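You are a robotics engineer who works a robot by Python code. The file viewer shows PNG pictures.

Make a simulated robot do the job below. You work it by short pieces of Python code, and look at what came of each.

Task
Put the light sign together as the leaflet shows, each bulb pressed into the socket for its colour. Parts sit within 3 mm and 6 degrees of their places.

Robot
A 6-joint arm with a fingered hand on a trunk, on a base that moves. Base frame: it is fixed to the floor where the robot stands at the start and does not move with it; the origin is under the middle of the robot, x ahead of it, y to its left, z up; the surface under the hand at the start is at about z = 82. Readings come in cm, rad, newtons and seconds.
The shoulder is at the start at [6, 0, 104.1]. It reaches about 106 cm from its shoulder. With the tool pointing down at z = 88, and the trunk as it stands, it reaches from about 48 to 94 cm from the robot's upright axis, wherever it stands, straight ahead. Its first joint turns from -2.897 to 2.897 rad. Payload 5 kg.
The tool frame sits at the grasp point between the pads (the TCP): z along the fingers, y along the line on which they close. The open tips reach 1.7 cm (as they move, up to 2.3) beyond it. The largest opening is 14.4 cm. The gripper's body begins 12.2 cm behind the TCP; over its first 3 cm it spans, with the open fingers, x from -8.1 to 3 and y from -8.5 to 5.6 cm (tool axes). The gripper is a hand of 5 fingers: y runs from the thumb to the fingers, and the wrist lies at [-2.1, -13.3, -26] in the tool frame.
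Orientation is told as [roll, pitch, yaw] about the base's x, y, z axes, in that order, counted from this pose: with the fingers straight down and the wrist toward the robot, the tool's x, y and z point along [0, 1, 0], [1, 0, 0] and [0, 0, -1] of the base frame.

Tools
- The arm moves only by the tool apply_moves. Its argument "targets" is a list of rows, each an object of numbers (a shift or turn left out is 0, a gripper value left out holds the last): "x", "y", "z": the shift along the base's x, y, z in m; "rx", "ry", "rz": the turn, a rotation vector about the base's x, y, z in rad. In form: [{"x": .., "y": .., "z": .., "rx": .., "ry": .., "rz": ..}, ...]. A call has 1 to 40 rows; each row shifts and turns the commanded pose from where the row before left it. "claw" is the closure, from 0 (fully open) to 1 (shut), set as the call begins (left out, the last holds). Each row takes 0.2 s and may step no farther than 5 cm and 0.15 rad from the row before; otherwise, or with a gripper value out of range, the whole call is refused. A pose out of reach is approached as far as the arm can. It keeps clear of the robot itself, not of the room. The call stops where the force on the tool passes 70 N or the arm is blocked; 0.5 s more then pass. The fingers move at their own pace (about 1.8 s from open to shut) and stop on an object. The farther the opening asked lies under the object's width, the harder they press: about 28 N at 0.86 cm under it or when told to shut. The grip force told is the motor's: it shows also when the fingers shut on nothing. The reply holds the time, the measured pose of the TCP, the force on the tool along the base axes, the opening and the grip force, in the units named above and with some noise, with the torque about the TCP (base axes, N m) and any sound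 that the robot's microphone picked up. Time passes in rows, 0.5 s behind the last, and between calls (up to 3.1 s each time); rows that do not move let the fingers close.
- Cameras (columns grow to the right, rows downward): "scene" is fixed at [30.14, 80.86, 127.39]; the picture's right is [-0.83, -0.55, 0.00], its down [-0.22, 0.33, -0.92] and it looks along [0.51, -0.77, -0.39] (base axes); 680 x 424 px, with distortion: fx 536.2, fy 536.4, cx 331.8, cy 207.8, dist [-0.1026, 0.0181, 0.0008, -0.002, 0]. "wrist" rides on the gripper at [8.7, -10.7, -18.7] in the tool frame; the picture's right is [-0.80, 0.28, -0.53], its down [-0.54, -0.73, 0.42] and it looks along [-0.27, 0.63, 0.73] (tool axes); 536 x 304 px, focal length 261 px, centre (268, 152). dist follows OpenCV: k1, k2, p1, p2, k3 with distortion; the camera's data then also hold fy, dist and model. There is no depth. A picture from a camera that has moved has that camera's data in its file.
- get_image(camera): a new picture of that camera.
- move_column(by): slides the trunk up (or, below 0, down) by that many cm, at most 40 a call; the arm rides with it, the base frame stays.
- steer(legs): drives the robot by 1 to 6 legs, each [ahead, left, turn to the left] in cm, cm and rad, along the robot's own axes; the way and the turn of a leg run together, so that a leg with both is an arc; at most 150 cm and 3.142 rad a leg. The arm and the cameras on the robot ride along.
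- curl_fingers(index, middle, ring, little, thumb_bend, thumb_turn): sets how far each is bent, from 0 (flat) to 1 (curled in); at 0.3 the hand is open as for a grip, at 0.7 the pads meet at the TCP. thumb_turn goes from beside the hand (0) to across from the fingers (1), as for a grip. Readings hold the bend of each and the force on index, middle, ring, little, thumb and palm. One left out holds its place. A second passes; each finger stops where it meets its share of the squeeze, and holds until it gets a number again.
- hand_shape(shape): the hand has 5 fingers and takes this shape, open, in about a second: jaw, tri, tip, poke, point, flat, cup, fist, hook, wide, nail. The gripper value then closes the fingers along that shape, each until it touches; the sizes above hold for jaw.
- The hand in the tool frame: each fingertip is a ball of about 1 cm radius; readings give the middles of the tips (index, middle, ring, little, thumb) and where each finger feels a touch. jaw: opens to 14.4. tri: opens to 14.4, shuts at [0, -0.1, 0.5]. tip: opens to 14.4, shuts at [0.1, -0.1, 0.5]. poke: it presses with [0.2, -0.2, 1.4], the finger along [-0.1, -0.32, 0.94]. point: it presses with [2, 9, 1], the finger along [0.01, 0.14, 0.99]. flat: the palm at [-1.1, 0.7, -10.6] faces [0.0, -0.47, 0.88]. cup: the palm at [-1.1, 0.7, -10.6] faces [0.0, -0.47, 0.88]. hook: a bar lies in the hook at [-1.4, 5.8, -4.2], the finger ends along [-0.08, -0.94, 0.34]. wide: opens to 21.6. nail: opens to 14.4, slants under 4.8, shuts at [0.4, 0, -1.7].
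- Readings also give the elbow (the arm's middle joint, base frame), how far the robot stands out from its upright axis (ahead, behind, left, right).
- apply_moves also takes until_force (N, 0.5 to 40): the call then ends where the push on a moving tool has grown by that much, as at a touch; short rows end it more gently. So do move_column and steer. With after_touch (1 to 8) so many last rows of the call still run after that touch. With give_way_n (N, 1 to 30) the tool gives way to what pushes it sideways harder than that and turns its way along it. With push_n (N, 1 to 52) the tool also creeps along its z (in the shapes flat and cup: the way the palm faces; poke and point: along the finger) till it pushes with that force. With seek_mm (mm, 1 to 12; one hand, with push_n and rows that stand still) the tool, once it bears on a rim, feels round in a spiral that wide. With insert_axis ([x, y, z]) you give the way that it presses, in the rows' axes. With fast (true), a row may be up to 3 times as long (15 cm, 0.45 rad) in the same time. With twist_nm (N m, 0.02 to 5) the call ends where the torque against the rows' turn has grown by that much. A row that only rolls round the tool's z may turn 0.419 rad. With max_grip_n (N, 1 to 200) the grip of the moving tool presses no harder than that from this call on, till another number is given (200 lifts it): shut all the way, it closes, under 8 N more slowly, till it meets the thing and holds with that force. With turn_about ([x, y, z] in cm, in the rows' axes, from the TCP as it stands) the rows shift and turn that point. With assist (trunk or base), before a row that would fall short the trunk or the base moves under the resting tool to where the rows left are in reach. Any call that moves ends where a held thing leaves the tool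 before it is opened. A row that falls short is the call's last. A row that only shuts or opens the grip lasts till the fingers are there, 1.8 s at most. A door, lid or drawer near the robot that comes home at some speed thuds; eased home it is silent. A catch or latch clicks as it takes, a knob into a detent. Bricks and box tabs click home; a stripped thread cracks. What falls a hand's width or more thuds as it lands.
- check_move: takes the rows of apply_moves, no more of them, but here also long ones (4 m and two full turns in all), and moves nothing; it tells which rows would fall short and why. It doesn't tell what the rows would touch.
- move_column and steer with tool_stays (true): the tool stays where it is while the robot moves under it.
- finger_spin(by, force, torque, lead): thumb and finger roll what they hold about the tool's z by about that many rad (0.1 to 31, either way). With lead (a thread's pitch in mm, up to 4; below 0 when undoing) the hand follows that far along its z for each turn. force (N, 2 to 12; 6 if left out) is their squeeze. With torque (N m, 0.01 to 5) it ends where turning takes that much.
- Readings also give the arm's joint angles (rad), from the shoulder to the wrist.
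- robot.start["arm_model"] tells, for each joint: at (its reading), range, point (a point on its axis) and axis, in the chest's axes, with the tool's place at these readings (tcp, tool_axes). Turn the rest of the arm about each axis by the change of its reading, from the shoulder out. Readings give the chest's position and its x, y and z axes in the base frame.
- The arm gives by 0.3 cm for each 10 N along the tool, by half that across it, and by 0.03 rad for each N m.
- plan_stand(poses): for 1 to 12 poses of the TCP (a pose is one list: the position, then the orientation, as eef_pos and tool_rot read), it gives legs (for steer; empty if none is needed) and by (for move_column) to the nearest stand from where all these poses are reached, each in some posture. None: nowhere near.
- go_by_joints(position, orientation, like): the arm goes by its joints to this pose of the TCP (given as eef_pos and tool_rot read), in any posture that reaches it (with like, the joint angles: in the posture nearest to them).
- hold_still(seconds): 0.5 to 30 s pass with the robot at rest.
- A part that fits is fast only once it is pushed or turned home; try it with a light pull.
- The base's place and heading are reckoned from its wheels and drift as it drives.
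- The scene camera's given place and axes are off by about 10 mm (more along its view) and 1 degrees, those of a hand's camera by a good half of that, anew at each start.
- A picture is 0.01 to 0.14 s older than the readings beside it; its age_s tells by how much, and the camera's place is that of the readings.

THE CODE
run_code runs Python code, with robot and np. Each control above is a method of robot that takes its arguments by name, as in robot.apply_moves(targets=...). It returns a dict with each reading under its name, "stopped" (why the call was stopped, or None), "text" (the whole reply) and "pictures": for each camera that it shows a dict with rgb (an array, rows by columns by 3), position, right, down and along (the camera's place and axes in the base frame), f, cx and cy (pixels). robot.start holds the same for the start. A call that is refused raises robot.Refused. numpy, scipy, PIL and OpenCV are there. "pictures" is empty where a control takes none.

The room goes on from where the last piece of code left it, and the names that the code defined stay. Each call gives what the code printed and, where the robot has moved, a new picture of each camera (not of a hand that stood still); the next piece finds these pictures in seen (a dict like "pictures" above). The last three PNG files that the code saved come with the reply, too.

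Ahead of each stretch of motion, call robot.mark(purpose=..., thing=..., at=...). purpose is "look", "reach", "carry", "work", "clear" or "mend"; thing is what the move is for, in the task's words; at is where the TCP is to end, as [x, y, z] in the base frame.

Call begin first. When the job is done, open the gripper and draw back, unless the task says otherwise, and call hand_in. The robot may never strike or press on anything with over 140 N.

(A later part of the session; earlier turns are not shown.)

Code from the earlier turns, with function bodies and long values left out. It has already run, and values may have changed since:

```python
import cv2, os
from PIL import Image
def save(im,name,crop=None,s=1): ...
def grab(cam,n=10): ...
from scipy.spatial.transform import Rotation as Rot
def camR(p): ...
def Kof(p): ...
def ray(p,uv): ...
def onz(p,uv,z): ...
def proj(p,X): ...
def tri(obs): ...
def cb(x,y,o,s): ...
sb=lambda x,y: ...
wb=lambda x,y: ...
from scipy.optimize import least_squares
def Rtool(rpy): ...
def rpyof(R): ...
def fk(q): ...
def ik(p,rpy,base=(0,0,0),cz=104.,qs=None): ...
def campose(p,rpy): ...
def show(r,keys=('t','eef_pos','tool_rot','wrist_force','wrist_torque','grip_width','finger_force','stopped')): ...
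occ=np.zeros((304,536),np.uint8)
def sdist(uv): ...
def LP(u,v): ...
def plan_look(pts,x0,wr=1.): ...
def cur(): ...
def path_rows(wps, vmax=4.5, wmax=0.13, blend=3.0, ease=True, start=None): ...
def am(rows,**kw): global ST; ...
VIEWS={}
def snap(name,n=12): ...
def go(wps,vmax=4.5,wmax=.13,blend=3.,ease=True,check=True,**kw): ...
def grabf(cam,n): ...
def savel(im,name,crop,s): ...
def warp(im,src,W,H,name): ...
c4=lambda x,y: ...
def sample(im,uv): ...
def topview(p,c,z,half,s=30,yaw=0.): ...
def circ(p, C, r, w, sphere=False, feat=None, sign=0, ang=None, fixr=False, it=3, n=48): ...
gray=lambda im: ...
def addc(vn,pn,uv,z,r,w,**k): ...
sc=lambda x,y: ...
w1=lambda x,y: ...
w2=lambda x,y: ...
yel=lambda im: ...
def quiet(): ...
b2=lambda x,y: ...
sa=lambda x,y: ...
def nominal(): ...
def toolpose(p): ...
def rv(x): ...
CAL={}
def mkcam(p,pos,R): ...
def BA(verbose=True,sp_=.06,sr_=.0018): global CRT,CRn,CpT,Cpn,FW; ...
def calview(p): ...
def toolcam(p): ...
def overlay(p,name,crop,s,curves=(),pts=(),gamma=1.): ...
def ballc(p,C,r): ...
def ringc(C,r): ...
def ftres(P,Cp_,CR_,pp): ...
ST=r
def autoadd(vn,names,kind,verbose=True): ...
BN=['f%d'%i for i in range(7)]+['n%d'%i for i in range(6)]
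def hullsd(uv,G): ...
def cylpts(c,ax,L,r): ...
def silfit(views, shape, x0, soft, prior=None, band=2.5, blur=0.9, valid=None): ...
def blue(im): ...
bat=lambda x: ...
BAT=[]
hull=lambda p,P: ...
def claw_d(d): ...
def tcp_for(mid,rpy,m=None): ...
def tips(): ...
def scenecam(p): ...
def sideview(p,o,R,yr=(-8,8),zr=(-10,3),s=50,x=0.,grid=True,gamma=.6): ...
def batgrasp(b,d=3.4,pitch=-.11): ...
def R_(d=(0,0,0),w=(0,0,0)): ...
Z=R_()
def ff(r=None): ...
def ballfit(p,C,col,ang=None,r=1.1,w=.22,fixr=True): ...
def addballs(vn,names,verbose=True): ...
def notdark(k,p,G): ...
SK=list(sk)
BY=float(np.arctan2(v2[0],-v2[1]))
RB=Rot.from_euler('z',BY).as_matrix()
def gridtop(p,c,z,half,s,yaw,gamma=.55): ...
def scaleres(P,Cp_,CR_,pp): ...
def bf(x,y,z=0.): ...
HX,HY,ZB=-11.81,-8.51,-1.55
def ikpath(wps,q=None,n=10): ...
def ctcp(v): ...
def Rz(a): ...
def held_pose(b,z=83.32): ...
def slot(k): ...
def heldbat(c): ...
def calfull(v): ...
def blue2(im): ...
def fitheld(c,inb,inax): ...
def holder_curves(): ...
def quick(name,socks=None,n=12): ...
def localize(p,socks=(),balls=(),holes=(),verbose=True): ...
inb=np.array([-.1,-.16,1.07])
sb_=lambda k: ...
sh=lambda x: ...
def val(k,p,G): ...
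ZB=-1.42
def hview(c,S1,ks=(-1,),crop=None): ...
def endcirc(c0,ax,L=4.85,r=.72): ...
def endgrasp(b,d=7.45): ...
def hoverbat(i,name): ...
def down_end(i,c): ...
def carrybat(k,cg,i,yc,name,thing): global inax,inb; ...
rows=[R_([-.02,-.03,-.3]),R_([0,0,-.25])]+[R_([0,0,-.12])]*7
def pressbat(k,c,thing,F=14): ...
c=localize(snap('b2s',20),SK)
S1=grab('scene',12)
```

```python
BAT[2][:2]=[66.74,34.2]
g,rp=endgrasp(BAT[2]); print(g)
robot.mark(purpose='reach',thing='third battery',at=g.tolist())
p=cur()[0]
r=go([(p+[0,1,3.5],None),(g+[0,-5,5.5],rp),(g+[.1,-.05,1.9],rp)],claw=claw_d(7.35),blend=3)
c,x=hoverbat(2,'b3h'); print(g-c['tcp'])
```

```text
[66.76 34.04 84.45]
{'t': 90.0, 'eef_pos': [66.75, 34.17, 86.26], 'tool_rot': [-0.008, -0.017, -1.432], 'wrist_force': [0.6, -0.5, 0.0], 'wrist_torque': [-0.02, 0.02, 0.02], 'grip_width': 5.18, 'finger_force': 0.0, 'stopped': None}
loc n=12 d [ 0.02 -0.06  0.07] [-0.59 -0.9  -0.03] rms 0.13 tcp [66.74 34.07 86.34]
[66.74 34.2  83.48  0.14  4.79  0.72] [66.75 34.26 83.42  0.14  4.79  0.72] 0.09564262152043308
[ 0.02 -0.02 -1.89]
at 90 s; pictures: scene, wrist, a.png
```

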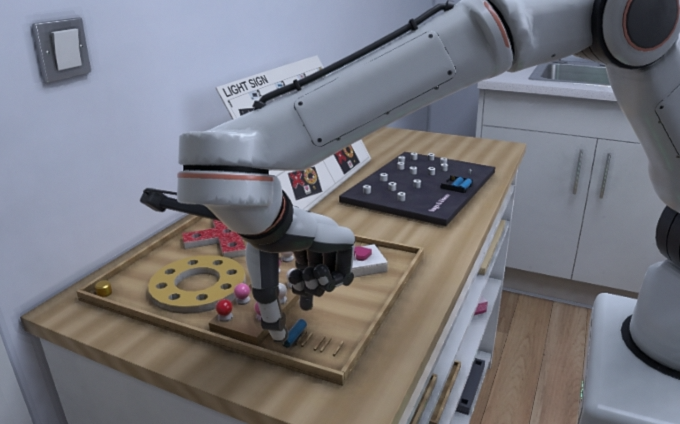

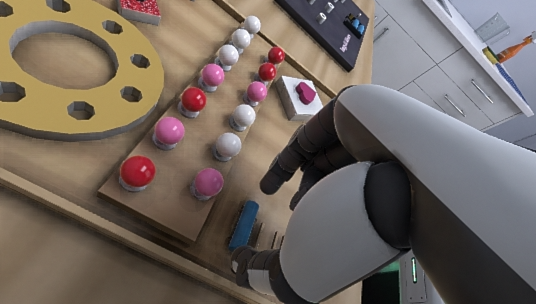

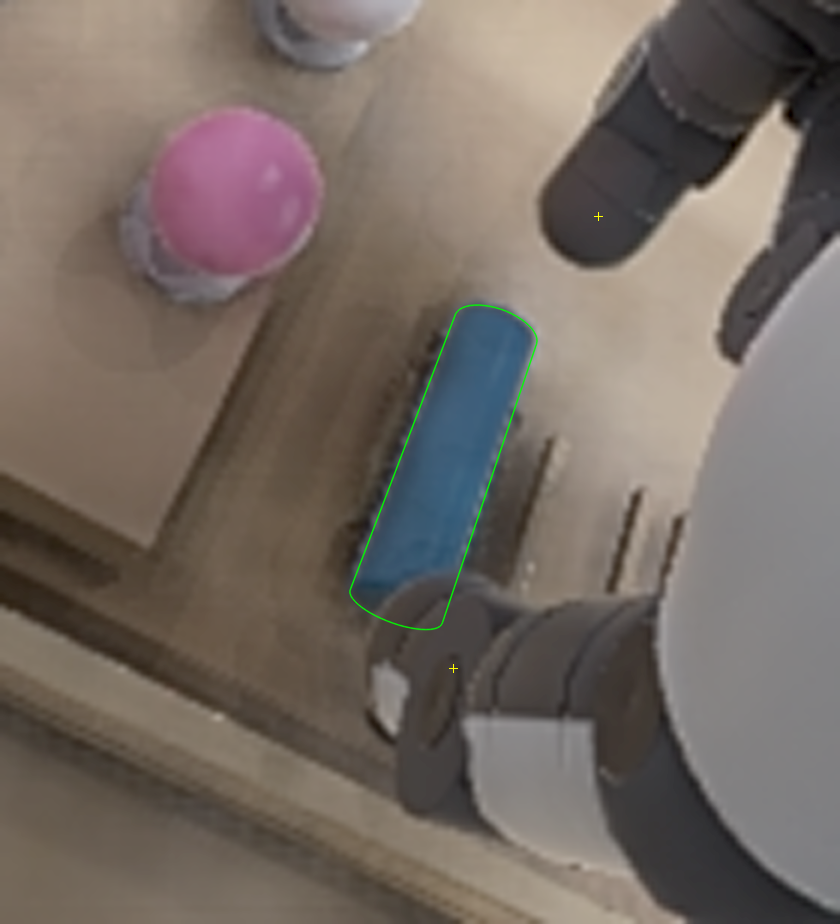

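```python
down_end(2,c)
if ST['eef_pos'][2]<84.65:
    r=am([Z,Z,Z],claw=1.0,max_grip_n=6); ff()
    cg=localize(snap('b3g',12),balls=BN)
```

```text
[ 0.02 -0.02 -1.89] [-0.02 -0.01  0.  ]
{'t': 92.2, 'eef_pos': [66.76, 34.05, 84.44], 'tool_rot': [0.001, -0.038, -1.426], 'wrist_force': [-0.6, 0.6, 1.1], 'wrist_torque': [0.06, -0.01, 0.0], 'grip_width': 5.21, 'finger_force': 0.1, 'stopped': None}
{'bend': [0.55, 0.93, 0.95, 0.96, 0.55, 1.0], 'finger forces': [0.0, 0.1, 0.1, 0.1, 1.1, 0.0], 'fingertips': [[0.0, 3.55, 0.6], [-1.2, -0.57, -6.68], [-3.45, -0.98, -7.85], [-5.2, -1.2, -8.88], [-0.04, -3.84, 0.39]], 'touch': [None, None, None, None, [0.46, -4.29, 1.83]]}
EXTRA ['touch: [-, -, -, -, [0.46, -4.29, 1.83]]']
(array([67.28, 30.52, 83.98]), array([66.17, 37.83, 83.9 ]))
{'t': 93.7, 'eef_pos': [66.78, 34.06, 84.4], 'tool_rot': [0.001, -0.038, -1.426], 'wrist_force': [-0.2, -0.1, 0.7], 'wrist_torque': [0.02, -0.02, -0.02], 'grip_width': 4.63, 'finger_force': 5.5, 'stopped': None}
{'bend': [0.58, 0.99, 1.0, 1.0, 0.57, 1.0], 'finger forces': [5.2, 0.0, 0.1, 0.0, 5.6, 0.0], 'fingertips': [[0.11, 3.19, 0.52], [-1.24, -0.43, -7.92], [-3.54, -0.92, -9.04], [-5.22, -0.9, -9.73], [-0.01, -3.36, 0.42]], 'touch': [[0.09, 2.35, 0.48], None, None, None, [-0.03, -2.61, 0.49]]}
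EXTRA ['mean force: [0.03, 0.37, 0.77]', 'touch: [[0.09, 2.35, 0.48], -, -, -, [-0.03, -2.61, 0.49]]']
loc n=13 d [-0.03  0.    0.07] [-1.27 -0.32  0.24] rms 0.15 tcp [66.72 34.05 84.52]
at 94 s; pictures: scene, wrist
```

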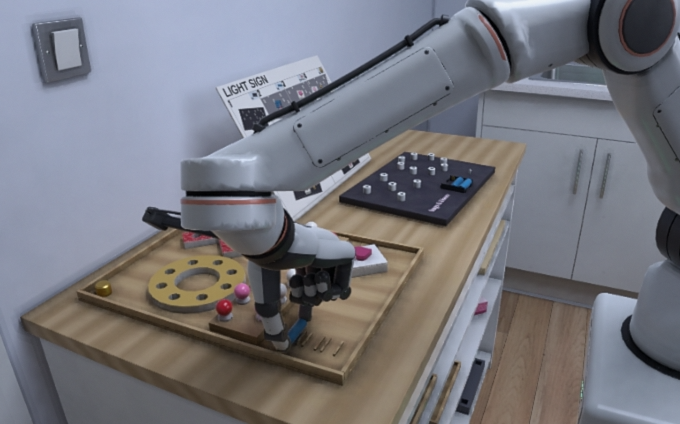

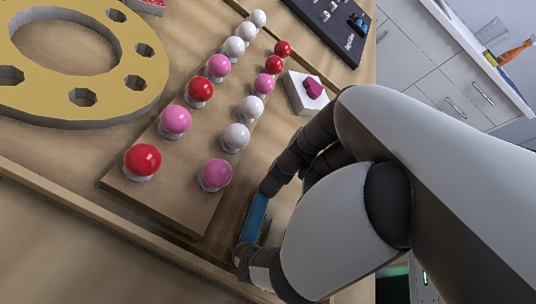

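```python
inb=cg['Rt'].T@(np.array([BAT[2][0],BAT[2][1],83.42])-cg['tcp']); inb[1]=-.09; inax=cg['Rt'].T@Rz(.14)[:,1]
ib,ia=fitheld(cg,inb,inax); inb[0]=ib[0]
Rg=Rz(BY-.14)@cg['Rt']; tg=slot(1)+RB@[0,-.03,0]+[0,0,1.7]-Rg@inb; print(inb,tg)
robot.mark(purpose='carry',thing='third battery',at=(tg-[0,0,.9]).tolist())
p=cur()[0]
go([(p+[-.5,0,5.2],None),(tg+[-1.5,5,2.8],Rg),(tg,Rg)],blend=3,vmax=4.2); ff()
c=localize(snap('b3p',20),SK)
off=RB.T@(slot(1)-c['tcp']-c['Rt']@inb); print('offset',off,'axis',RB.T@c['Rt']@inax)
overlay(c,'a.png',(190,160,295,270),9,holder_curves()+[hull(c,heldbat(c))],[],.5)
```

```text
held [-0.03 -0.18  1.1  -0.01 -0.04  0.67] 0.11390079800914737
[-0.03 -0.09  1.1 ] [ 68.13 -25.61  87.52]
{'t': 98.5, 'eef_pos': [68.29, -25.61, 87.27], 'tool_rot': [-0.001, -0.037, -1.544], 'wrist_force': [0.1, -0.5, -0.7], 'wrist_torque': [0.03, 0.01, -0.03], 'grip_width': 4.63, 'finger_force': 5.6, 'stopped': None}
{'bend': [0.58, 1.0, 1.0, 1.0, 0.57, 1.0], 'finger forces': [5.1, 0.0, 0.0, 0.0, 5.1, 0.0], 'fingertips': [[0.11, 3.19, 0.52], [-1.25, -0.35, -8.37], [-3.6, -0.6, -9.25], [-5.17, -0.81, -10.02], [-0.01, -3.36, 0.42]], 'touch': [[0.08, 2.46, 0.52], None, None, None, [-0.03, -2.51, 0.4]]}
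EXTRA ['touch: [[0.08, 2.46, 0.52], -, -, -, [-0.03, -2.51, 0.4]]']
loc n=11 d [-0.04 -0.05  0.13] [-1.31 -1.09  0.07] rms 0.05 tcp [ 68.17 -25.62  87.47]
offset [-0.03  0.04 -1.65] axis [0. 1. 0.]
at 98 s; pictures: scene, wrist, a.png
```

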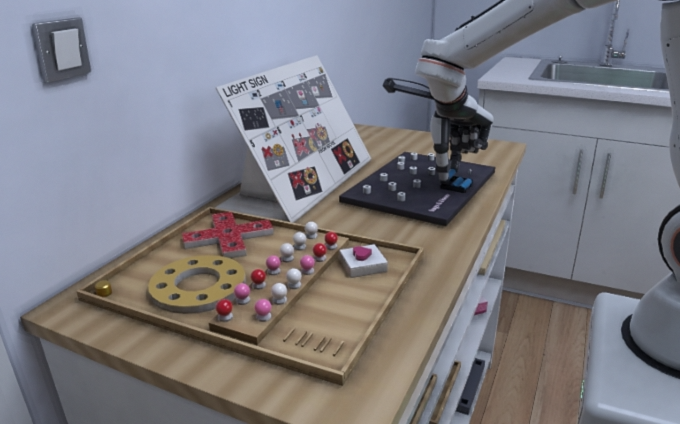

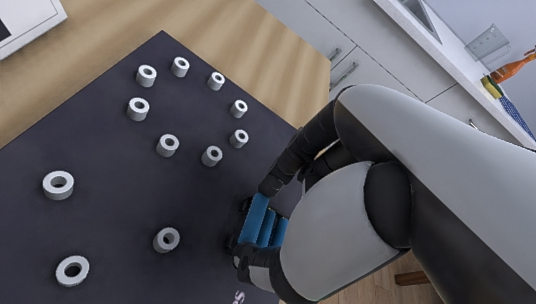

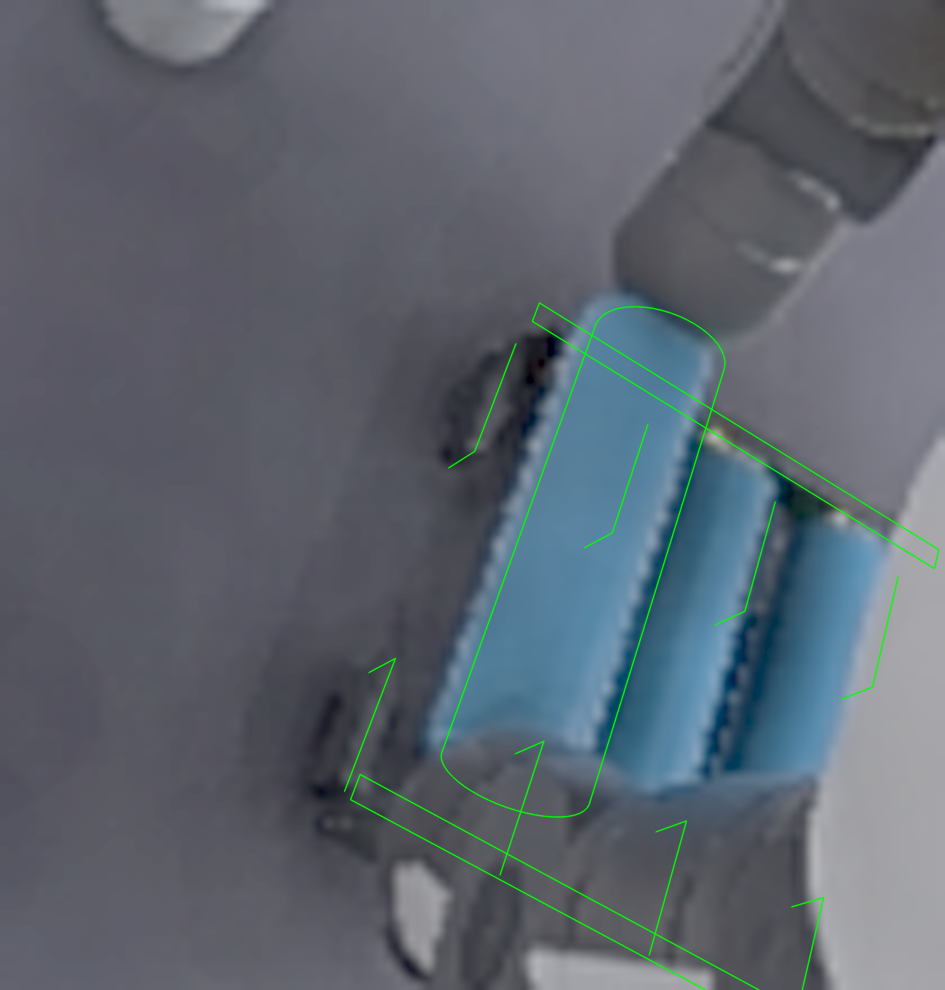

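```python
inb[0]=.1
rows=[R_([-.08,0,-.25]),R_([-.06,0,-.2])]+[R_([0,0,-.11])]*8
r=am(rows,until_force=3.5); ff()
c=localize(snap('b3q'),SK); print('offset',RB.T@(slot(1)-c['tcp']-c['Rt']@inb))
overlay(c,'a.png',(190,160,295,270),9,holder_curves()+[hull(c,heldbat(c))],[],.5)
```

```text
{'t': 100.9, 'eef_pos': [67.97, -25.48, 86.47], 'tool_rot': [-0.001, -0.037, -1.546], 'wrist_force': [-0.2, 0.1, 0.7], 'wrist_torque': [0.01, 0.04, -0.03], 'grip_width': 4.69, 'finger_force': 5.7, 'stopped': "stopped in row 10: the force on the tool changed by as much as was asked; the commanded pose now lies on the row's line, as far along as the tool got"}
{'bend': [0.57, 1.0, 1.0, 1.0, 0.57, 1.0], 'finger forces': [5.2, 0.0, 0.0, 0.0, 5.9, 0.0], 'fingertips': [[0.11, 3.19, 0.52], [-1.25, -0.35, -8.37], [-3.6, -0.6, -9.25], [-5.17, -0.81, -10.02], [-0.01, -3.36, 0.42]], 'touch': [[0.16, 2.52, 0.57], None, None, None, [-0.01, -2.59, 0.62]]}
EXTRA ['touch: [[0.16, 2.52, 0.57], -, -, -, [-0.01, -2.59, 0.62]]', "stopped in row 10: the force on the tool changed by as much as was asked; the commanded pose now lies on the row's line, as far along as the tool got"]
loc n=11 d [ 0.02 -0.08  0.13] [-1.33 -1.04  1.15] rms 0.05 tcp [ 67.93 -25.52  86.57]
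offset [ 0.07 -0.06 -0.76]
at 101 s; pictures: scene, wrist, a.png
```

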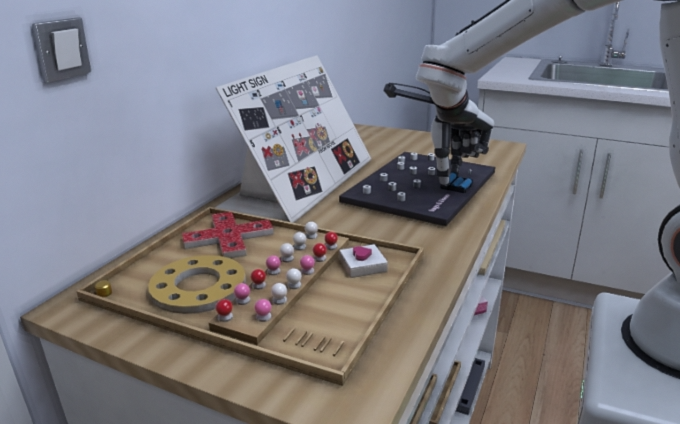

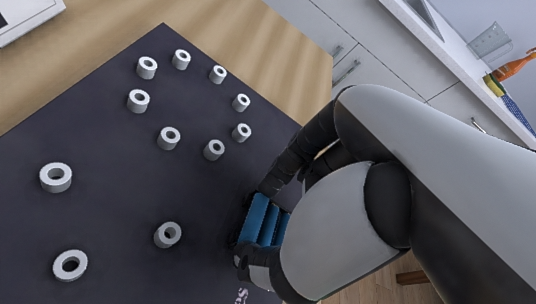

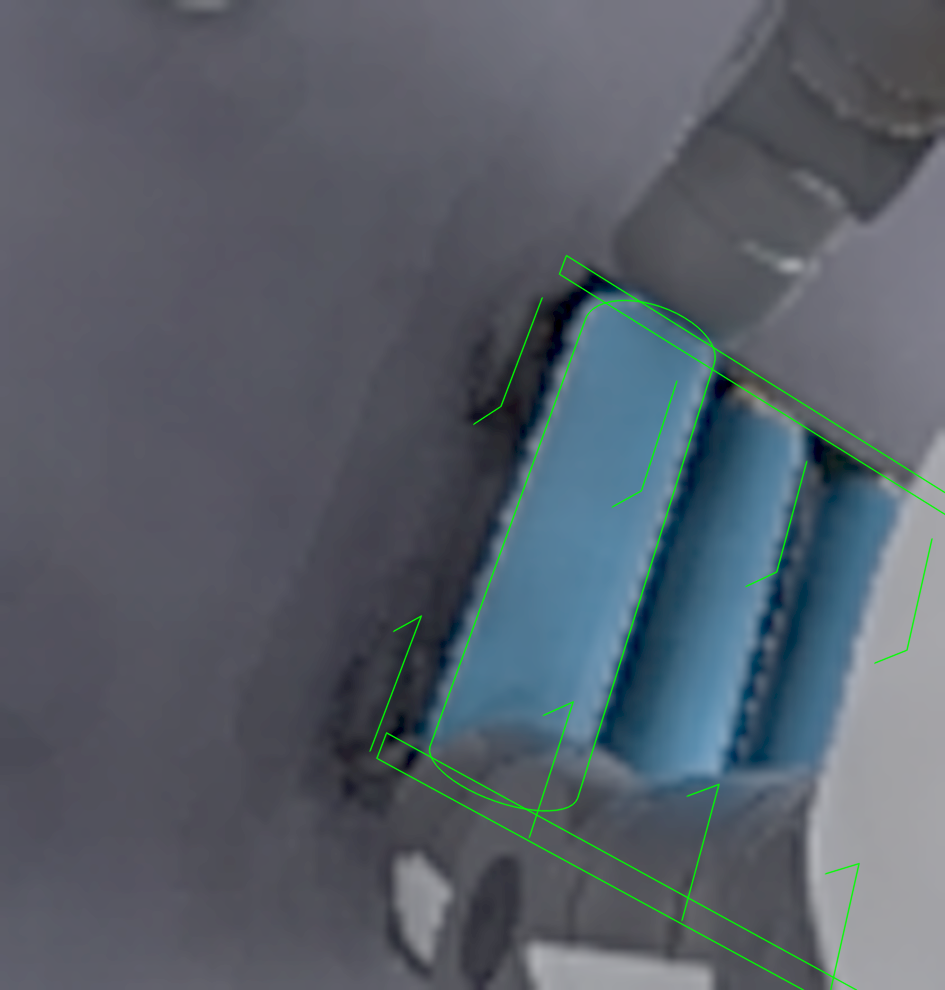

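```python
pressbat(1,c,'third battery')
c=localize(snap('b3s',20),SK); S1=grab('scene',12); hview(c,S1,(-1,0,1))
```

```text
{'t': 103.5, 'eef_pos': [68.0, -21.31, 87.76], 'tool_rot': [0.0, -0.039, -1.543], 'wrist_force': [0.0, 0.3, -0.1], 'wrist_torque': [-0.01, -0.05, 0.0], 'grip_width': 5.86, 'finger_force': 0.0, 'stopped': None}
{'t': 106.3, 'eef_pos': [68.21, -21.23, 86.8], 'tool_rot': [0.01, -0.049, -1.545], 'wrist_force': [0.0, 0.4, 2.6], 'wrist_torque': [-0.09, 0.01, 0.02], 'grip_width': 5.75, 'finger_force': 0.0, 'stopped': "stopped in row 11: the force on the tool changed by as much as was asked; the commanded pose now lies on the row's line, as far along as the tool got"}
{'bend': [0.53, 0.93, 0.95, 0.96, 0.53, 1.0], 'finger forces': [2.0, 0.0, 0.0, 0.1, 0.1, 0.0], 'fingertips': [[0.04, 3.89, 0.58], [-1.2, -0.6, -6.84], [-3.56, -0.97, -7.92], [-5.22, -1.19, -8.78], [0.0, -4.04, 0.53]], 'touch': [[0.01, 4.28, 1.63], None, None, None, None], 'heard': 'snap'}
EXTRA ['touch: [[0.01, 4.28, 1.63], -, -, -, -]', 'heard: snap', "stopped in row 11: the force on the tool changed by as much as was asked; the commanded pose now lies on the row's line, as far along as the tool got"]
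(array([ 68.36, -25.14,  86.41]), array([ 68.11, -17.22,  86.07]))
loc n=12 d [-0.04 -0.08  0.09] [-1.23 -0.4   0.13] rms 0.06 tcp [ 68.12 -21.37  86.92]
at 106 s; pictures: scene, wrist, a.png
```

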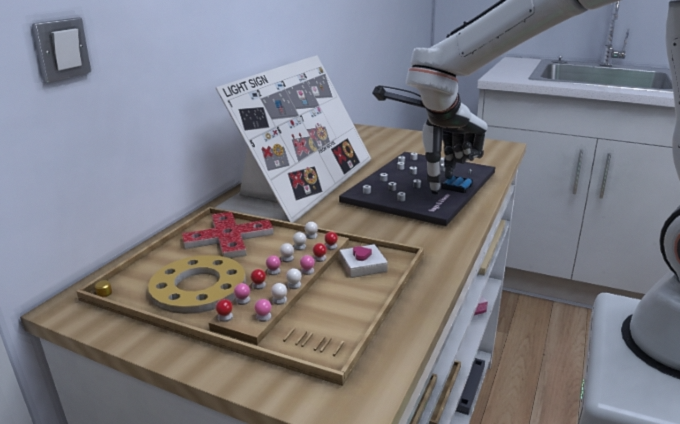

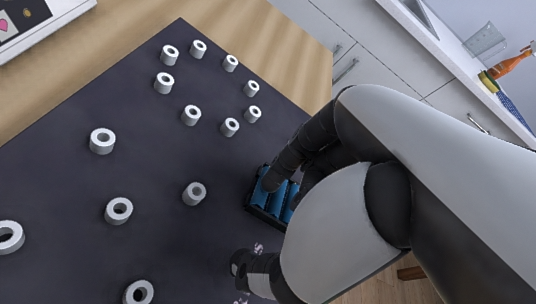

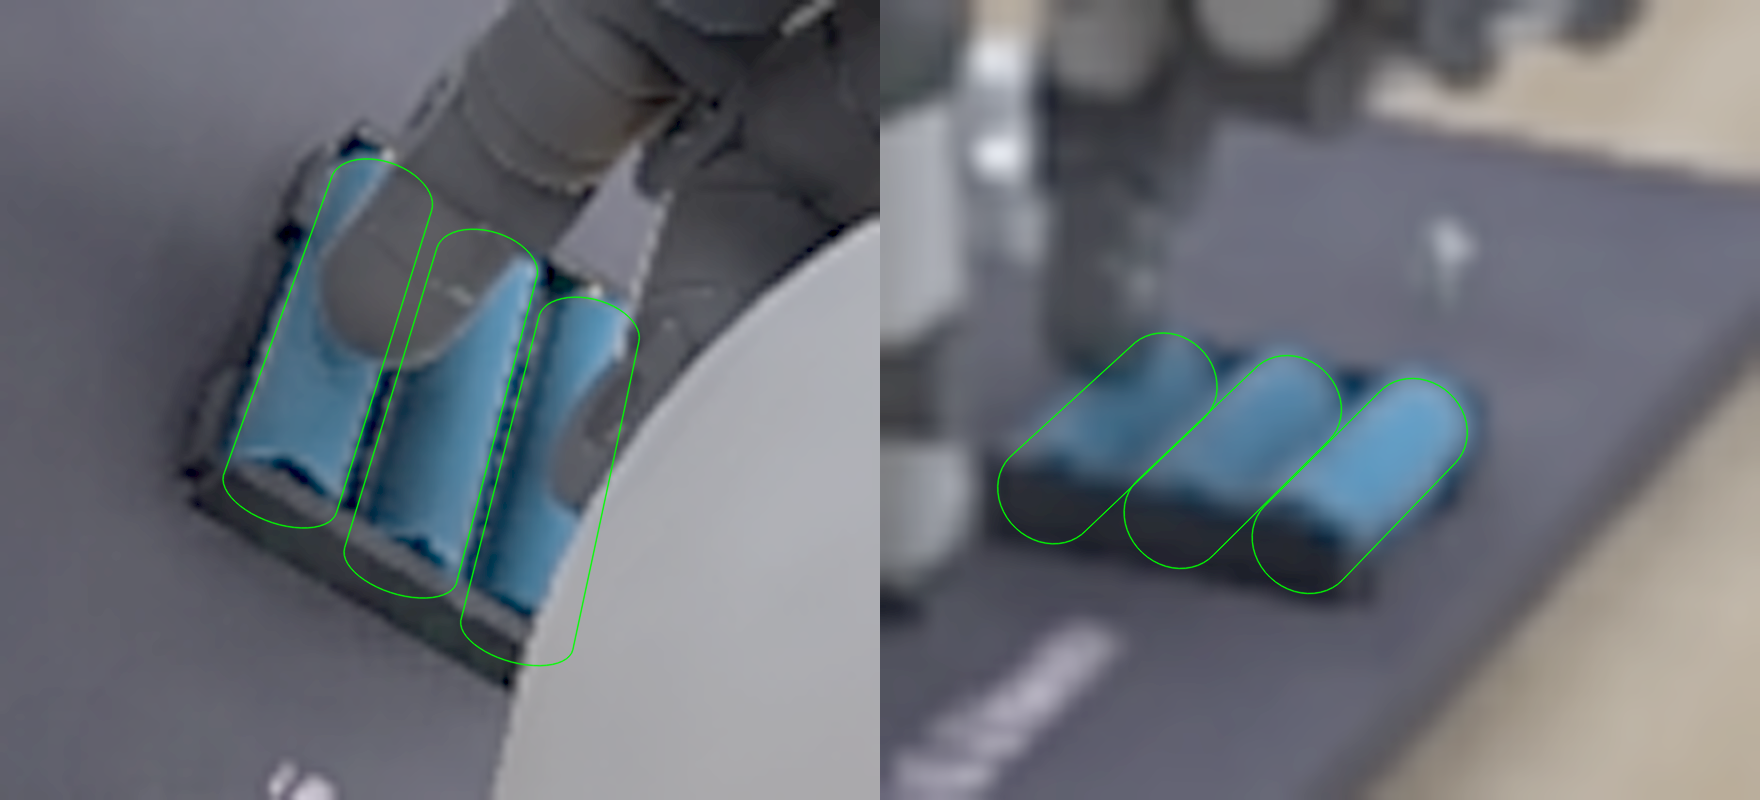

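```python
cc=dict(c0=[('S0',sb(1122,290)),('T1',c4(635,723))],c1=[('S0',sb(1078,217)),('T1',c4(831,696))],c2=[('S0',sb(1216,198)),('T1',c4(886,878))],c3=[('S0',sb(1270,268)),('T1',c4(682,936))])
CC=np.array([tri([(CAL[v],x) for v,x in u])[0] for u in cc.values()]); print(CC,CC.mean(0))
def edgefit(views,segs,x0,w=2.0,prior=None,feat=None,it=3,valid=None,n=14):
    # segs(x)->list of (A,B) 3D segments; finds the strongest image edge across each and fits x
    x=np.array(x0,float)
    for k in range(it):
        data=[]
        for vi,p in enumerate(views):
            im=p['rgb'].astype(np.float32); im=im if feat is None else feat(im)
            for si,(A,B) in enumerate(segs(x)):
                t=np.linspace(.1,.9,n); uv=proj(p,A+np.outer(t,B-A)); d=uv[-1]-uv[0]; nn=np.array([-d[1],d[0]])/np.linalg.norm(d)
                s=np.linspace(-w,w,41); pr=sample(im,uv[:,None,:]+s[None,:,None]*nn); g=np.gradient(pr,axis=1)
                g=np.linalg.norm(g,axis=2) if g.ndim==3 else np.abs(g); g=cv2.GaussianBlur(g.astype(np.float32),(9,1),2.)
                j=g.argmax(1); ok=(j>0)&(j<40)&(g.max(1)>.8*w/2)
                if valid is not None: ok&=valid(vi,si,uv)
                if ok.sum(): data.append((p,si,t[ok],(uv+s[j][:,None]*nn)[ok],nn))
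        def f(x):
            S=segs(x);r=[((np.atleast_2d(proj(p,S[si][0]+np.outer(t,S[si][1]-S[si][0])))-e)@nn)/.3 for p,si,t,e,nn in data]
            if prior is not None: r.append(np.atleast_1d(prior(x)))
            return np.concatenate(r)
        s_=least_squares(f,x,loss='cauchy',f_scale=1.,x_scale='jac');x=s_.x
    return x,float(np.median(np.abs(s_.fun))*.3),len(s_.fun)
def covercorners(x,dz=0): 
    return [x[:3]+Rz(x[3])@np.array([a*x[4]/2,b*x[5]/2,dz]) for a,b in ((1,1),(1,-1),(-1,-1),(-1,1))]
def coversegs(x):
    C=covercorners(x);return [(C[i],C[(i+1)%4]) for i in range(4)]
x0=np.r_[CC.mean(0),.836,6.3,6.3]
c3v=localize(VIEWS['b2h'],balls=BN,verbose=False)
COV,e,n=edgefit([CAL['T1'],CAL['S0'],c3v],coversegs,x0,w=1.5); print(COV,e,n)
t=[gridtop(CAL['T1'],COV,z,(4,4),70,COV[3],1) for z in (COV[2],COV[2]+.7)]
Image.fromarray(np.hstack(t)).save('a.png')
cv_=lambda x:[np.array(covercorners(x)+covercorners(x)[:1]),np.array(covercorners(x,-1.9)+covercorners(x,-1.9)[:1])]
overlay(CAL['S0'],'b.png',(330,235,395,285),16,cv_(COV))
```

```text
[[68.12 17.02 84.52]
 [72.86 12.79 84.53]
 [68.69  8.1  84.43]
 [63.84 12.35 84.47]] [68.38 12.57 84.49]
[68.35 12.59 84.51  0.85  6.38  6.4 ] 0.13369312163576375 168
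at 106 s; pictures: a.png, b.png
```

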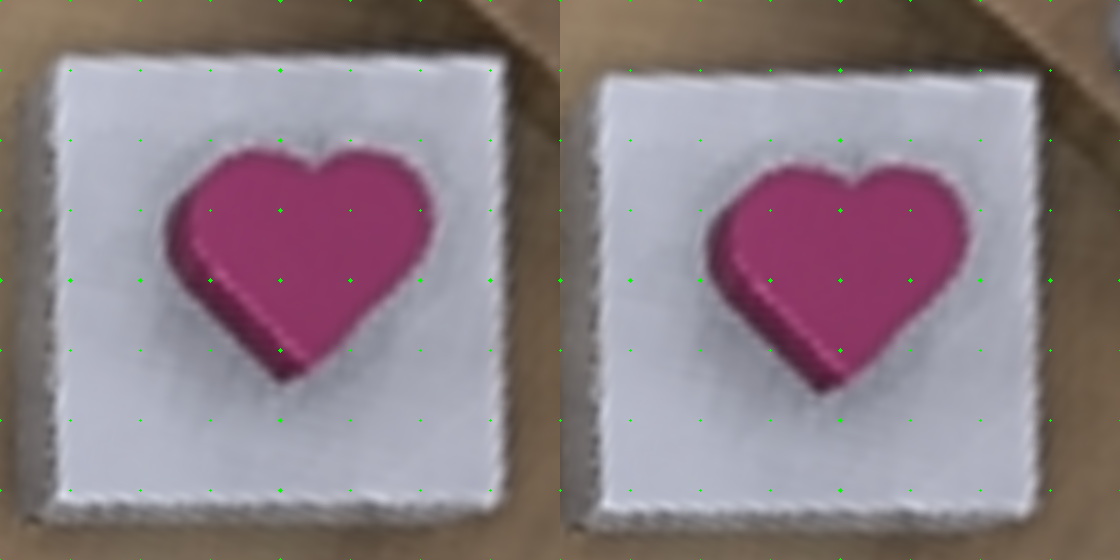

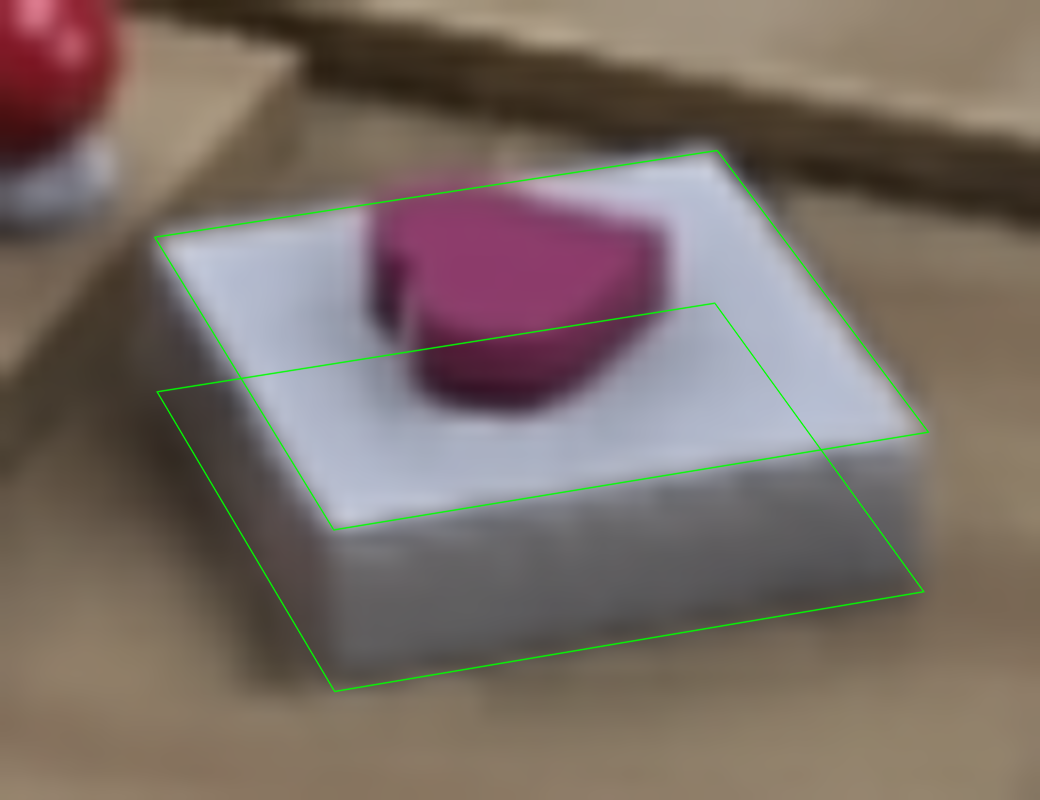

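```python
rp=[0,-.02,COV[3]-np.pi/2]
g=tcp_for([COV[0],COV[1],84.03],rp,[0,-.1,.48]); print(g)
robot.mark(purpose='reach',thing='battery cover',at=g.tolist())
p=cur()[0]
r=go([(p+[-.5,1,3.3],None),(g+[-.5,-4,5.0],[0,-.02,rp[2]-.08]),(g+[0,0,2.0],rp)],claw=claw_d(9.4),blend=3); ff()
c=localize(snap('cvh',16),balls=BN)
overlay(c,'a.png',(170,120,330,304),6,cv_(COV),[c['tcp']+c['Rt']@np.array(ST['fingertips'][k]) for k in (0,4)],.8); print(g-c['tcp'])
```

```text
[68.42 12.53 84.51]
{'t': 109.7, 'eef_pos': [68.35, 12.57, 86.39], 'tool_rot': [-0.006, -0.003, -0.728], 'wrist_force': [1.0, -0.2, -0.3], 'wrist_torque': [0.01, -0.01, -0.02], 'grip_width': 7.27, 'finger_force': 0.1, 'stopped': None}
{'bend': [0.49, 0.93, 0.95, 0.96, 0.5, 1.0], 'finger forces': [0.0, 0.0, 0.0, 0.0, 0.0, 0.1], 'fingertips': [[-0.05, 4.74, 0.68], [-1.2, -0.6, -6.84], [-3.56, -0.97, -7.92], [-5.22, -1.19, -8.78], [0.01, -4.73, 0.35]]}
loc n=8 d [ 0.02 -0.14  0.1 ] [ 0.32 -1.62 -0.48] rms 0.14 tcp [68.38 12.37 86.47]
[ 0.04  0.17 -1.96]
at 110 s; pictures: scene, wrist, a.png
```

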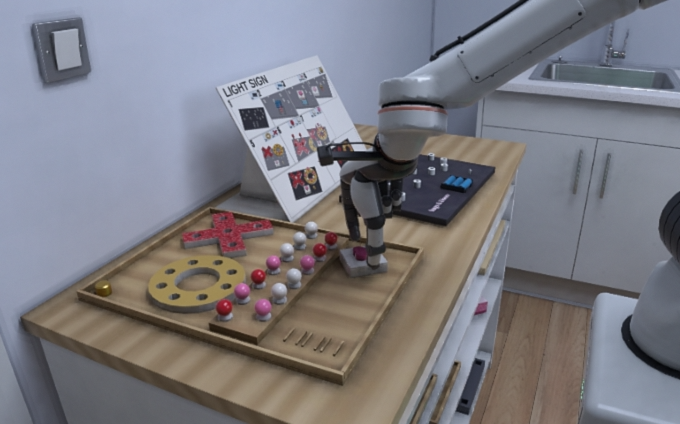

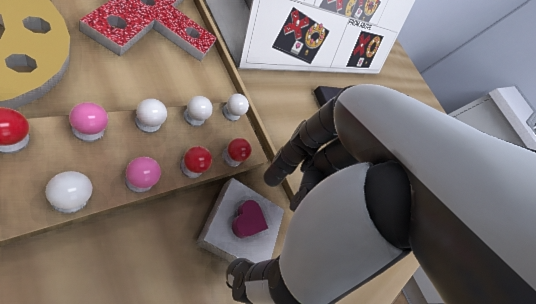

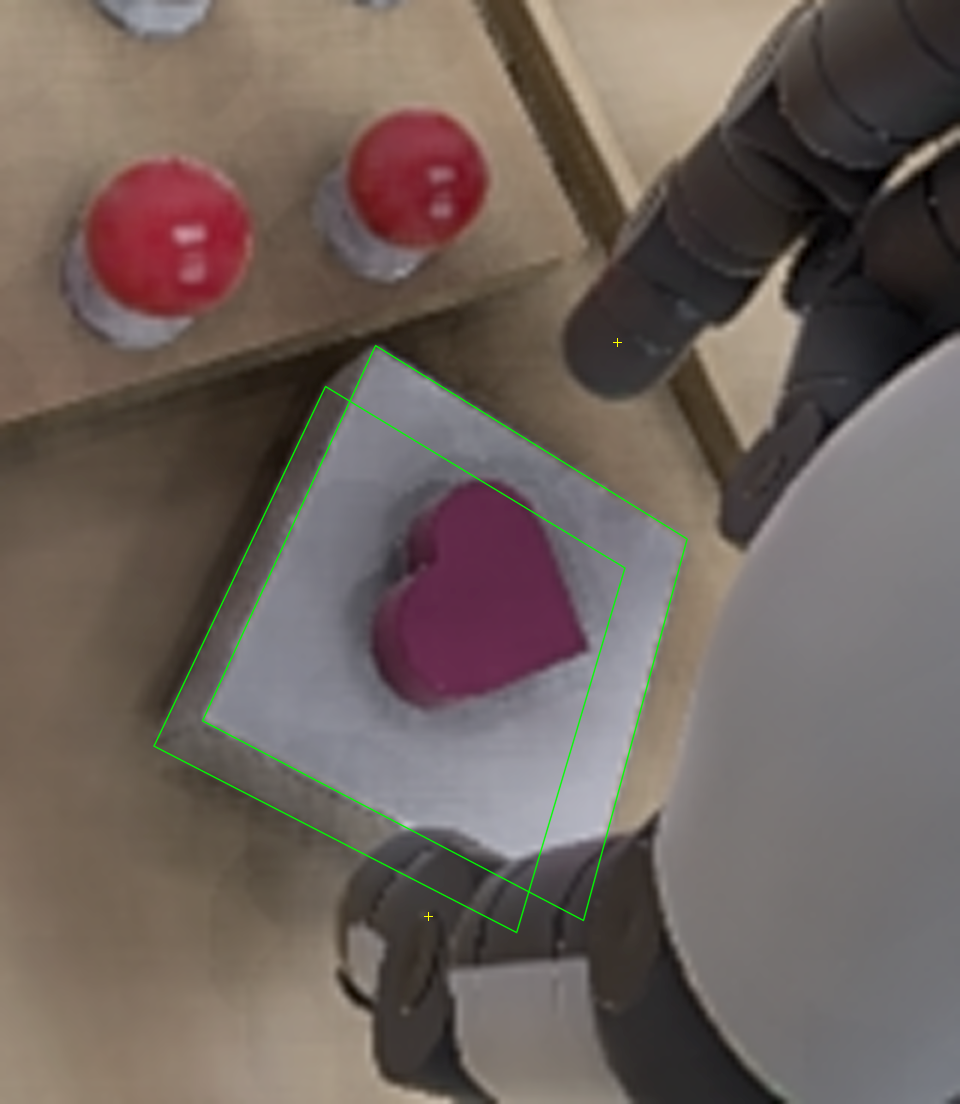

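```python
def align_rows(c,g,rp,first=.7,fine=3,step=.12):
    d=np.array(g)-c['tcp']; Rg=rp if np.shape(rp)==(3,3) else Rtool(rp); w=Rot.from_matrix(Rg@c['Rt'].T).as_rotvec()
    rest=d[2]+first+fine*step; n=max(1,int(np.ceil(abs(rest)/.5)))
    return [R_([d[0]/2,d[1]/2,-first/2],w/2)]*2+[R_([0,0,rest/n])]*n+[R_([0,0,-step])]*fine
rp=[0,-.028,COV[3]-np.pi/2]; g=tcp_for([COV[0],COV[1],84.03],rp,[0,0,.5])
r=am(align_rows(c,g,rp),until_force=2.5); ff()
if ST['eef_pos'][2]<84.8:
    r=am([Z,Z,Z],claw=1.0,max_grip_n=9); ff()
    cg=localize(snap('cvg',16),balls=BN)
    overlay(cg,'a.png',(170,120,330,304),6,cv_(COV),[],.8)
```

```text
{'t': 111.4, 'eef_pos': [68.14, 12.72, 84.54], 'tool_rot': [0.001, -0.034, -0.717], 'wrist_force': [-0.3, 0.2, -0.4], 'wrist_torque': [-0.01, -0.01, -0.03], 'grip_width': 7.27, 'finger_force': 0.1, 'stopped': None}
{'bend': [0.49, 0.93, 0.95, 0.96, 0.5, 1.0], 'finger forces': [0.0, 0.0, 0.0, 0.1, 0.0, 0.0], 'fingertips': [[-0.05, 4.74, 0.68], [-1.2, -0.6, -6.84], [-3.56, -0.97, -7.92], [-5.22, -1.19, -8.78], [0.01, -4.73, 0.35]]}
{'t': 113.1, 'eef_pos': [68.12, 12.71, 84.54], 'tool_rot': [0.001, -0.034, -0.72], 'wrist_force': [-0.7, 1.0, 0.7], 'wrist_torque': [-0.01, 0.02, 0.03], 'grip_width': 5.73, 'finger_force': 9.1, 'stopped': None}
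{'bend': [0.54, 0.99, 1.0, 1.0, 0.55, 1.0], 'finger forces': [9.0, 0.0, 0.0, 0.0, 9.1, 0.0], 'fingertips': [[-0.02, 3.92, 0.61], [-1.19, -0.55, -8.05], [-3.49, -0.92, -8.96], [-5.1, -0.89, -9.71], [0.0, -4.11, 0.44]], 'touch': [[-0.02, 3.07, 0.46], None, None, None, [-0.01, -3.3, 0.36]]}
EXTRA ['mean force: [0.19, -0.17, 0.19]', 'touch: [[-0.02, 3.07, 0.46], -, -, -, [-0.01, -3.3, 0.36]]']
loc n=8 d [-0.02 -0.02  0.03] [-0.16 -1.29  0.58] rms 0.15 tcp [68.1  12.73 84.56]
at 113 s; pictures: scene, wrist, a.png
```

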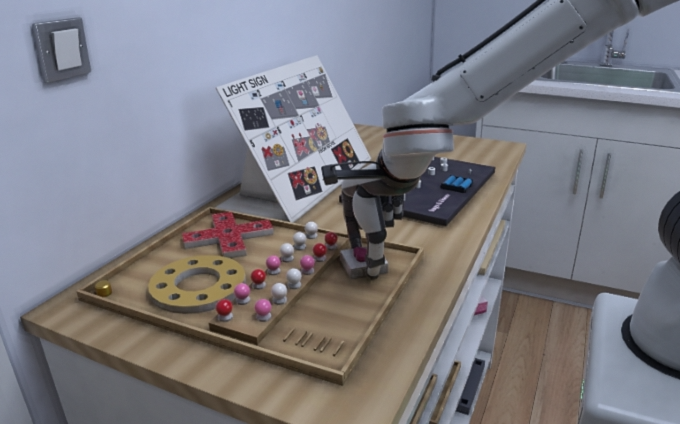

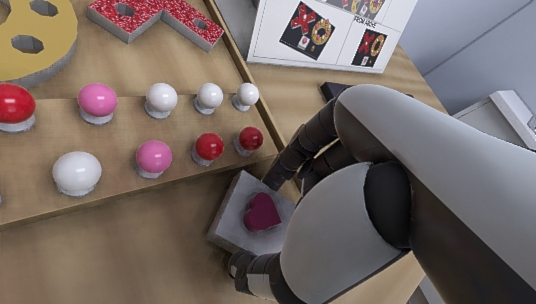

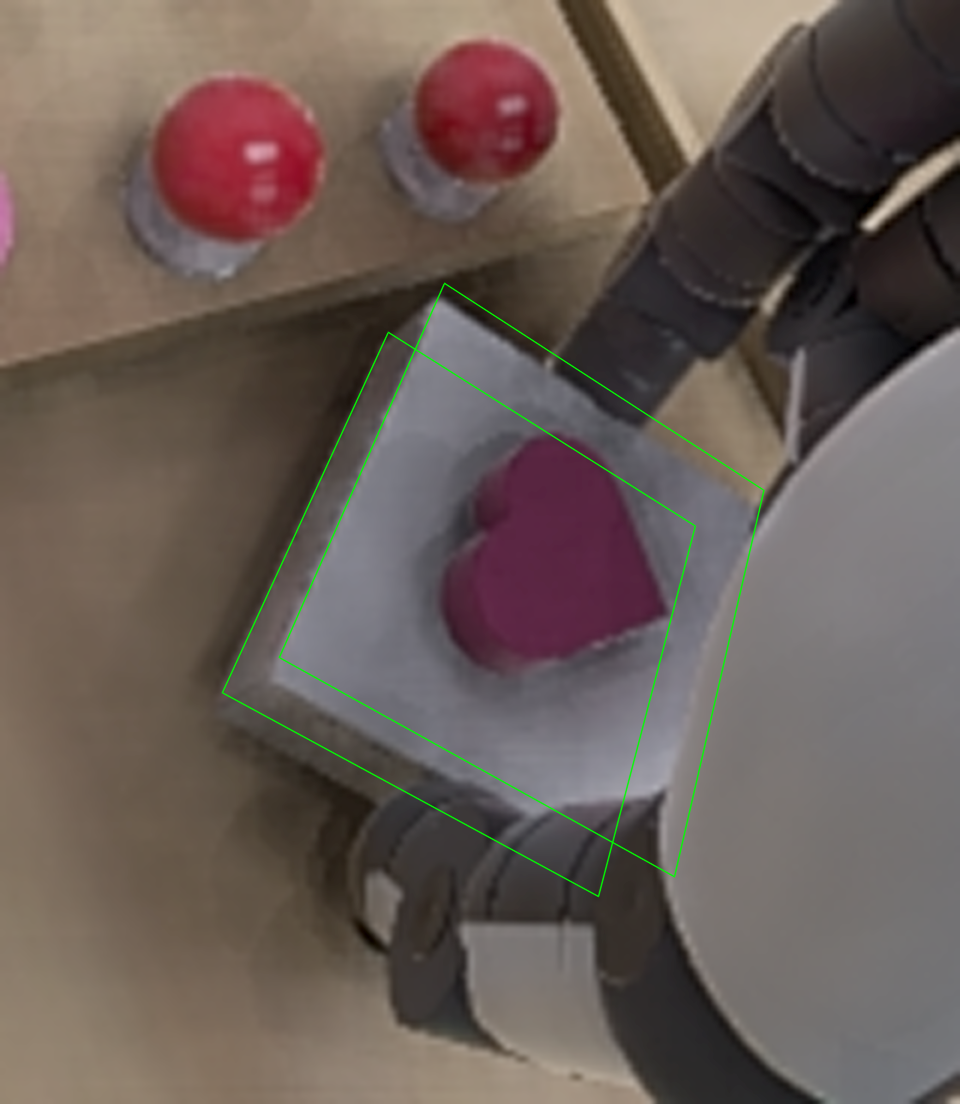

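```python
def occl(c,margin=3):
    m=occ.copy()
    cv2.fillPoly(m,[np.array([(222,304),(222,255),(235,245),(285,245),(285,304)])],1)
    return m
def cvalid(vi,si,uv):
    return (sdist(uv)>4)&~((uv[:,0]>224)&(uv[:,1]>246)&(uv[:,0]<290))&~((uv[:,0]>258)&(uv[:,0]<282)&(uv[:,1]<195))
x0=COV.copy(); x0[:2]+=[-.2,.2]
xc,e,n=edgefit([cg],coversegs,x0,w=2,prior=lambda x:(x-COV)[[2,4,5]]*100,valid=cvalid); print(xc,e,n)
cin=cg['Rt'].T@(xc[:3]-cg['tcp']); cRin=cg['Rt'].T@Rz(xc[3]); print(cin)
def settle(rows,n=2): return rows+[Z]*n
def go(wps,vmax=4.5,wmax=.13,blend=3.,ease=True,check=True,still=2,start=None,**kw):
    rows=path_rows(wps,vmax,wmax,blend,ease,start)+[Z]*still
    if check:
        c=robot.check_move(targets=rows)
        if 'every row is in reach' not in c['text']: raise RuntimeError(c['text'])
    return am(rows,**kw)
Rg=RB@cRin.T; seat=bf(HX,-8.49,ZB+1.8); tg=seat+[0,0,2.2]-Rg@cin; print(tg,rpyof(Rg))
robot.mark(purpose='carry',thing='battery cover',at=(tg-[0,0,2.2]).tolist())
p=cur()[0]
r=go([(p+[0,0,5],None),(tg+[-.5,5,1.8],Rg),(tg,Rg)],blend=2.5,vmax=4.); ff()
c=localize(snap('cvp',20),SK)
def heldcover(c,dz=0):
    R=c['Rt']@cRin;o=c['tcp']+c['Rt']@cin;return [o+R@np.array([a*3.19,b*3.19,dz]) for a,b in ((1,1),(1,-1),(-1,-1),(-1,1),(1,1))]
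overlay(c,'a.png',(180,150,310,290),7,[np.array(heldcover(c)),np.array(heldcover(c,-1.8))],[],.6); print(RB.T@(seat-c['tcp']-c['Rt']@cin))
```

```text
[68.1  12.83 84.51  0.83  6.38  6.4 ] 0.09797509897050123 24
[ 0.08 -0.07  0.05]
[ 66.2  -25.71  88.05] [ 0.   -0.03 -1.53]
{'t': 117.1, 'eef_pos': [66.47, -25.55, 88.06], 'tool_rot': [0.001, -0.033, -1.531], 'wrist_force': [0.0, 0.7, -0.2], 'wrist_torque': [-0.03, -0.02, 0.02], 'grip_width': 5.73, 'finger_force': 8.9, 'stopped': None}
{'bend': [0.54, 1.0, 1.0, 1.0, 0.55, 1.0], 'finger forces': [9.0, 0.1, 0.0, 0.1, 9.0, 0.0], 'fingertips': [[-0.02, 3.92, 0.61], [-1.18, -0.33, -8.34], [-3.54, -0.71, -9.42], [-5.23, -0.83, -9.94], [0.0, -4.11, 0.44]], 'touch': [[-0.03, 3.14, 0.51], None, None, None, [0.02, -3.32, 0.45]]}
EXTRA ['mean force: [0.08, -0.29, -0.38]', 'touch: [[-0.03, 3.14, 0.51], -, -, -, [0.02, -3.32, 0.45]]']
loc n=11 d [ 0.05 -0.    0.1 ] [-0.95 -1.11  0.87] rms 0.06 tcp [ 66.48 -25.49  88.14]
[-0.28 -0.21 -2.29]
at 117 s; pictures: scene, wrist, a.png
```

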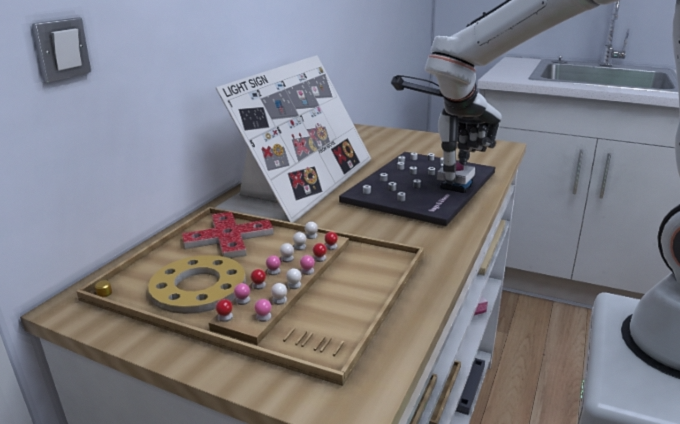

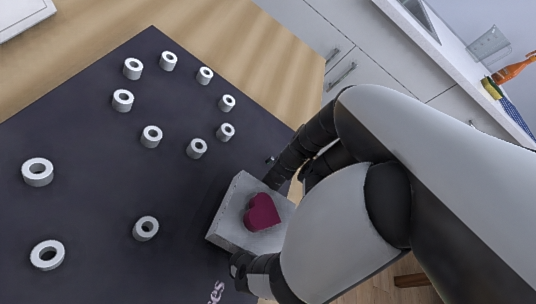

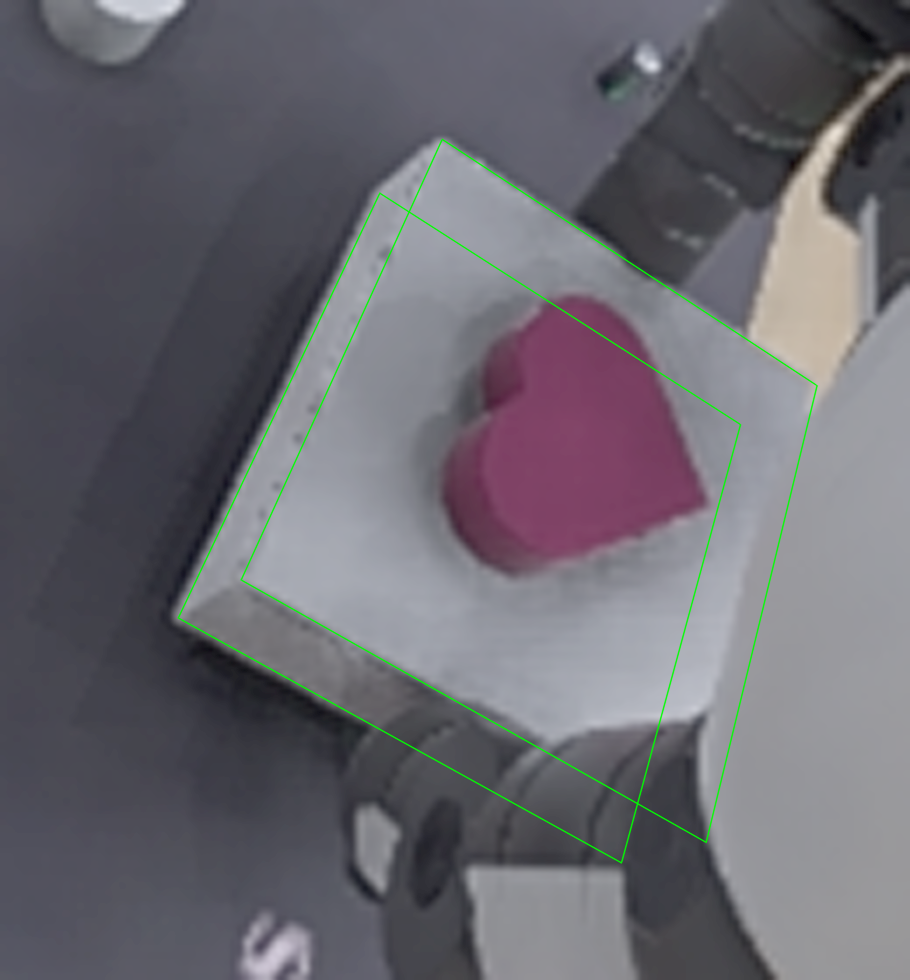

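```python
def corr(c,pin,target,Rin=None,Rw=None):
    # shift and turn that bring a held point (and frame) to its target
    w=np.zeros(3) if Rin is None else Rot.from_matrix(Rw@(c['Rt']@Rin).T).as_rotvec()
    return np.array(target)-(c['tcp']+rv(w)@c['Rt']@pin),w
d,w=corr(c,cin,seat,cRin,RB); print(d,w)
r=am([R_([d[0]/2,d[1]/2,-.35],w/2)]*2+[Z,Z])
c=localize(snap('cvq'),SK); d,w=corr(c,cin,seat,cRin,RB); print(d,w)
```

```text
[-0.27 -0.22 -2.29] [-0. -0.  0.]
{'t': 118.2, 'eef_pos': [66.11, -25.73, 87.35], 'tool_rot': [0.001, -0.033, -1.531], 'wrist_force': [0.9, 0.1, 0.0], 'wrist_torque': [0.01, 0.02, -0.04], 'grip_width': 5.8, 'finger_force': 8.7, 'stopped': None}
loc n=11 d [-0.03 -0.07  0.02] [-1.19 -0.67  0.79] rms 0.06 tcp [ 66.1  -25.83  87.36]
[ 0.1   0.12 -1.51] [-0. -0.  0.]
at 118 s; pictures: scene, wrist
```

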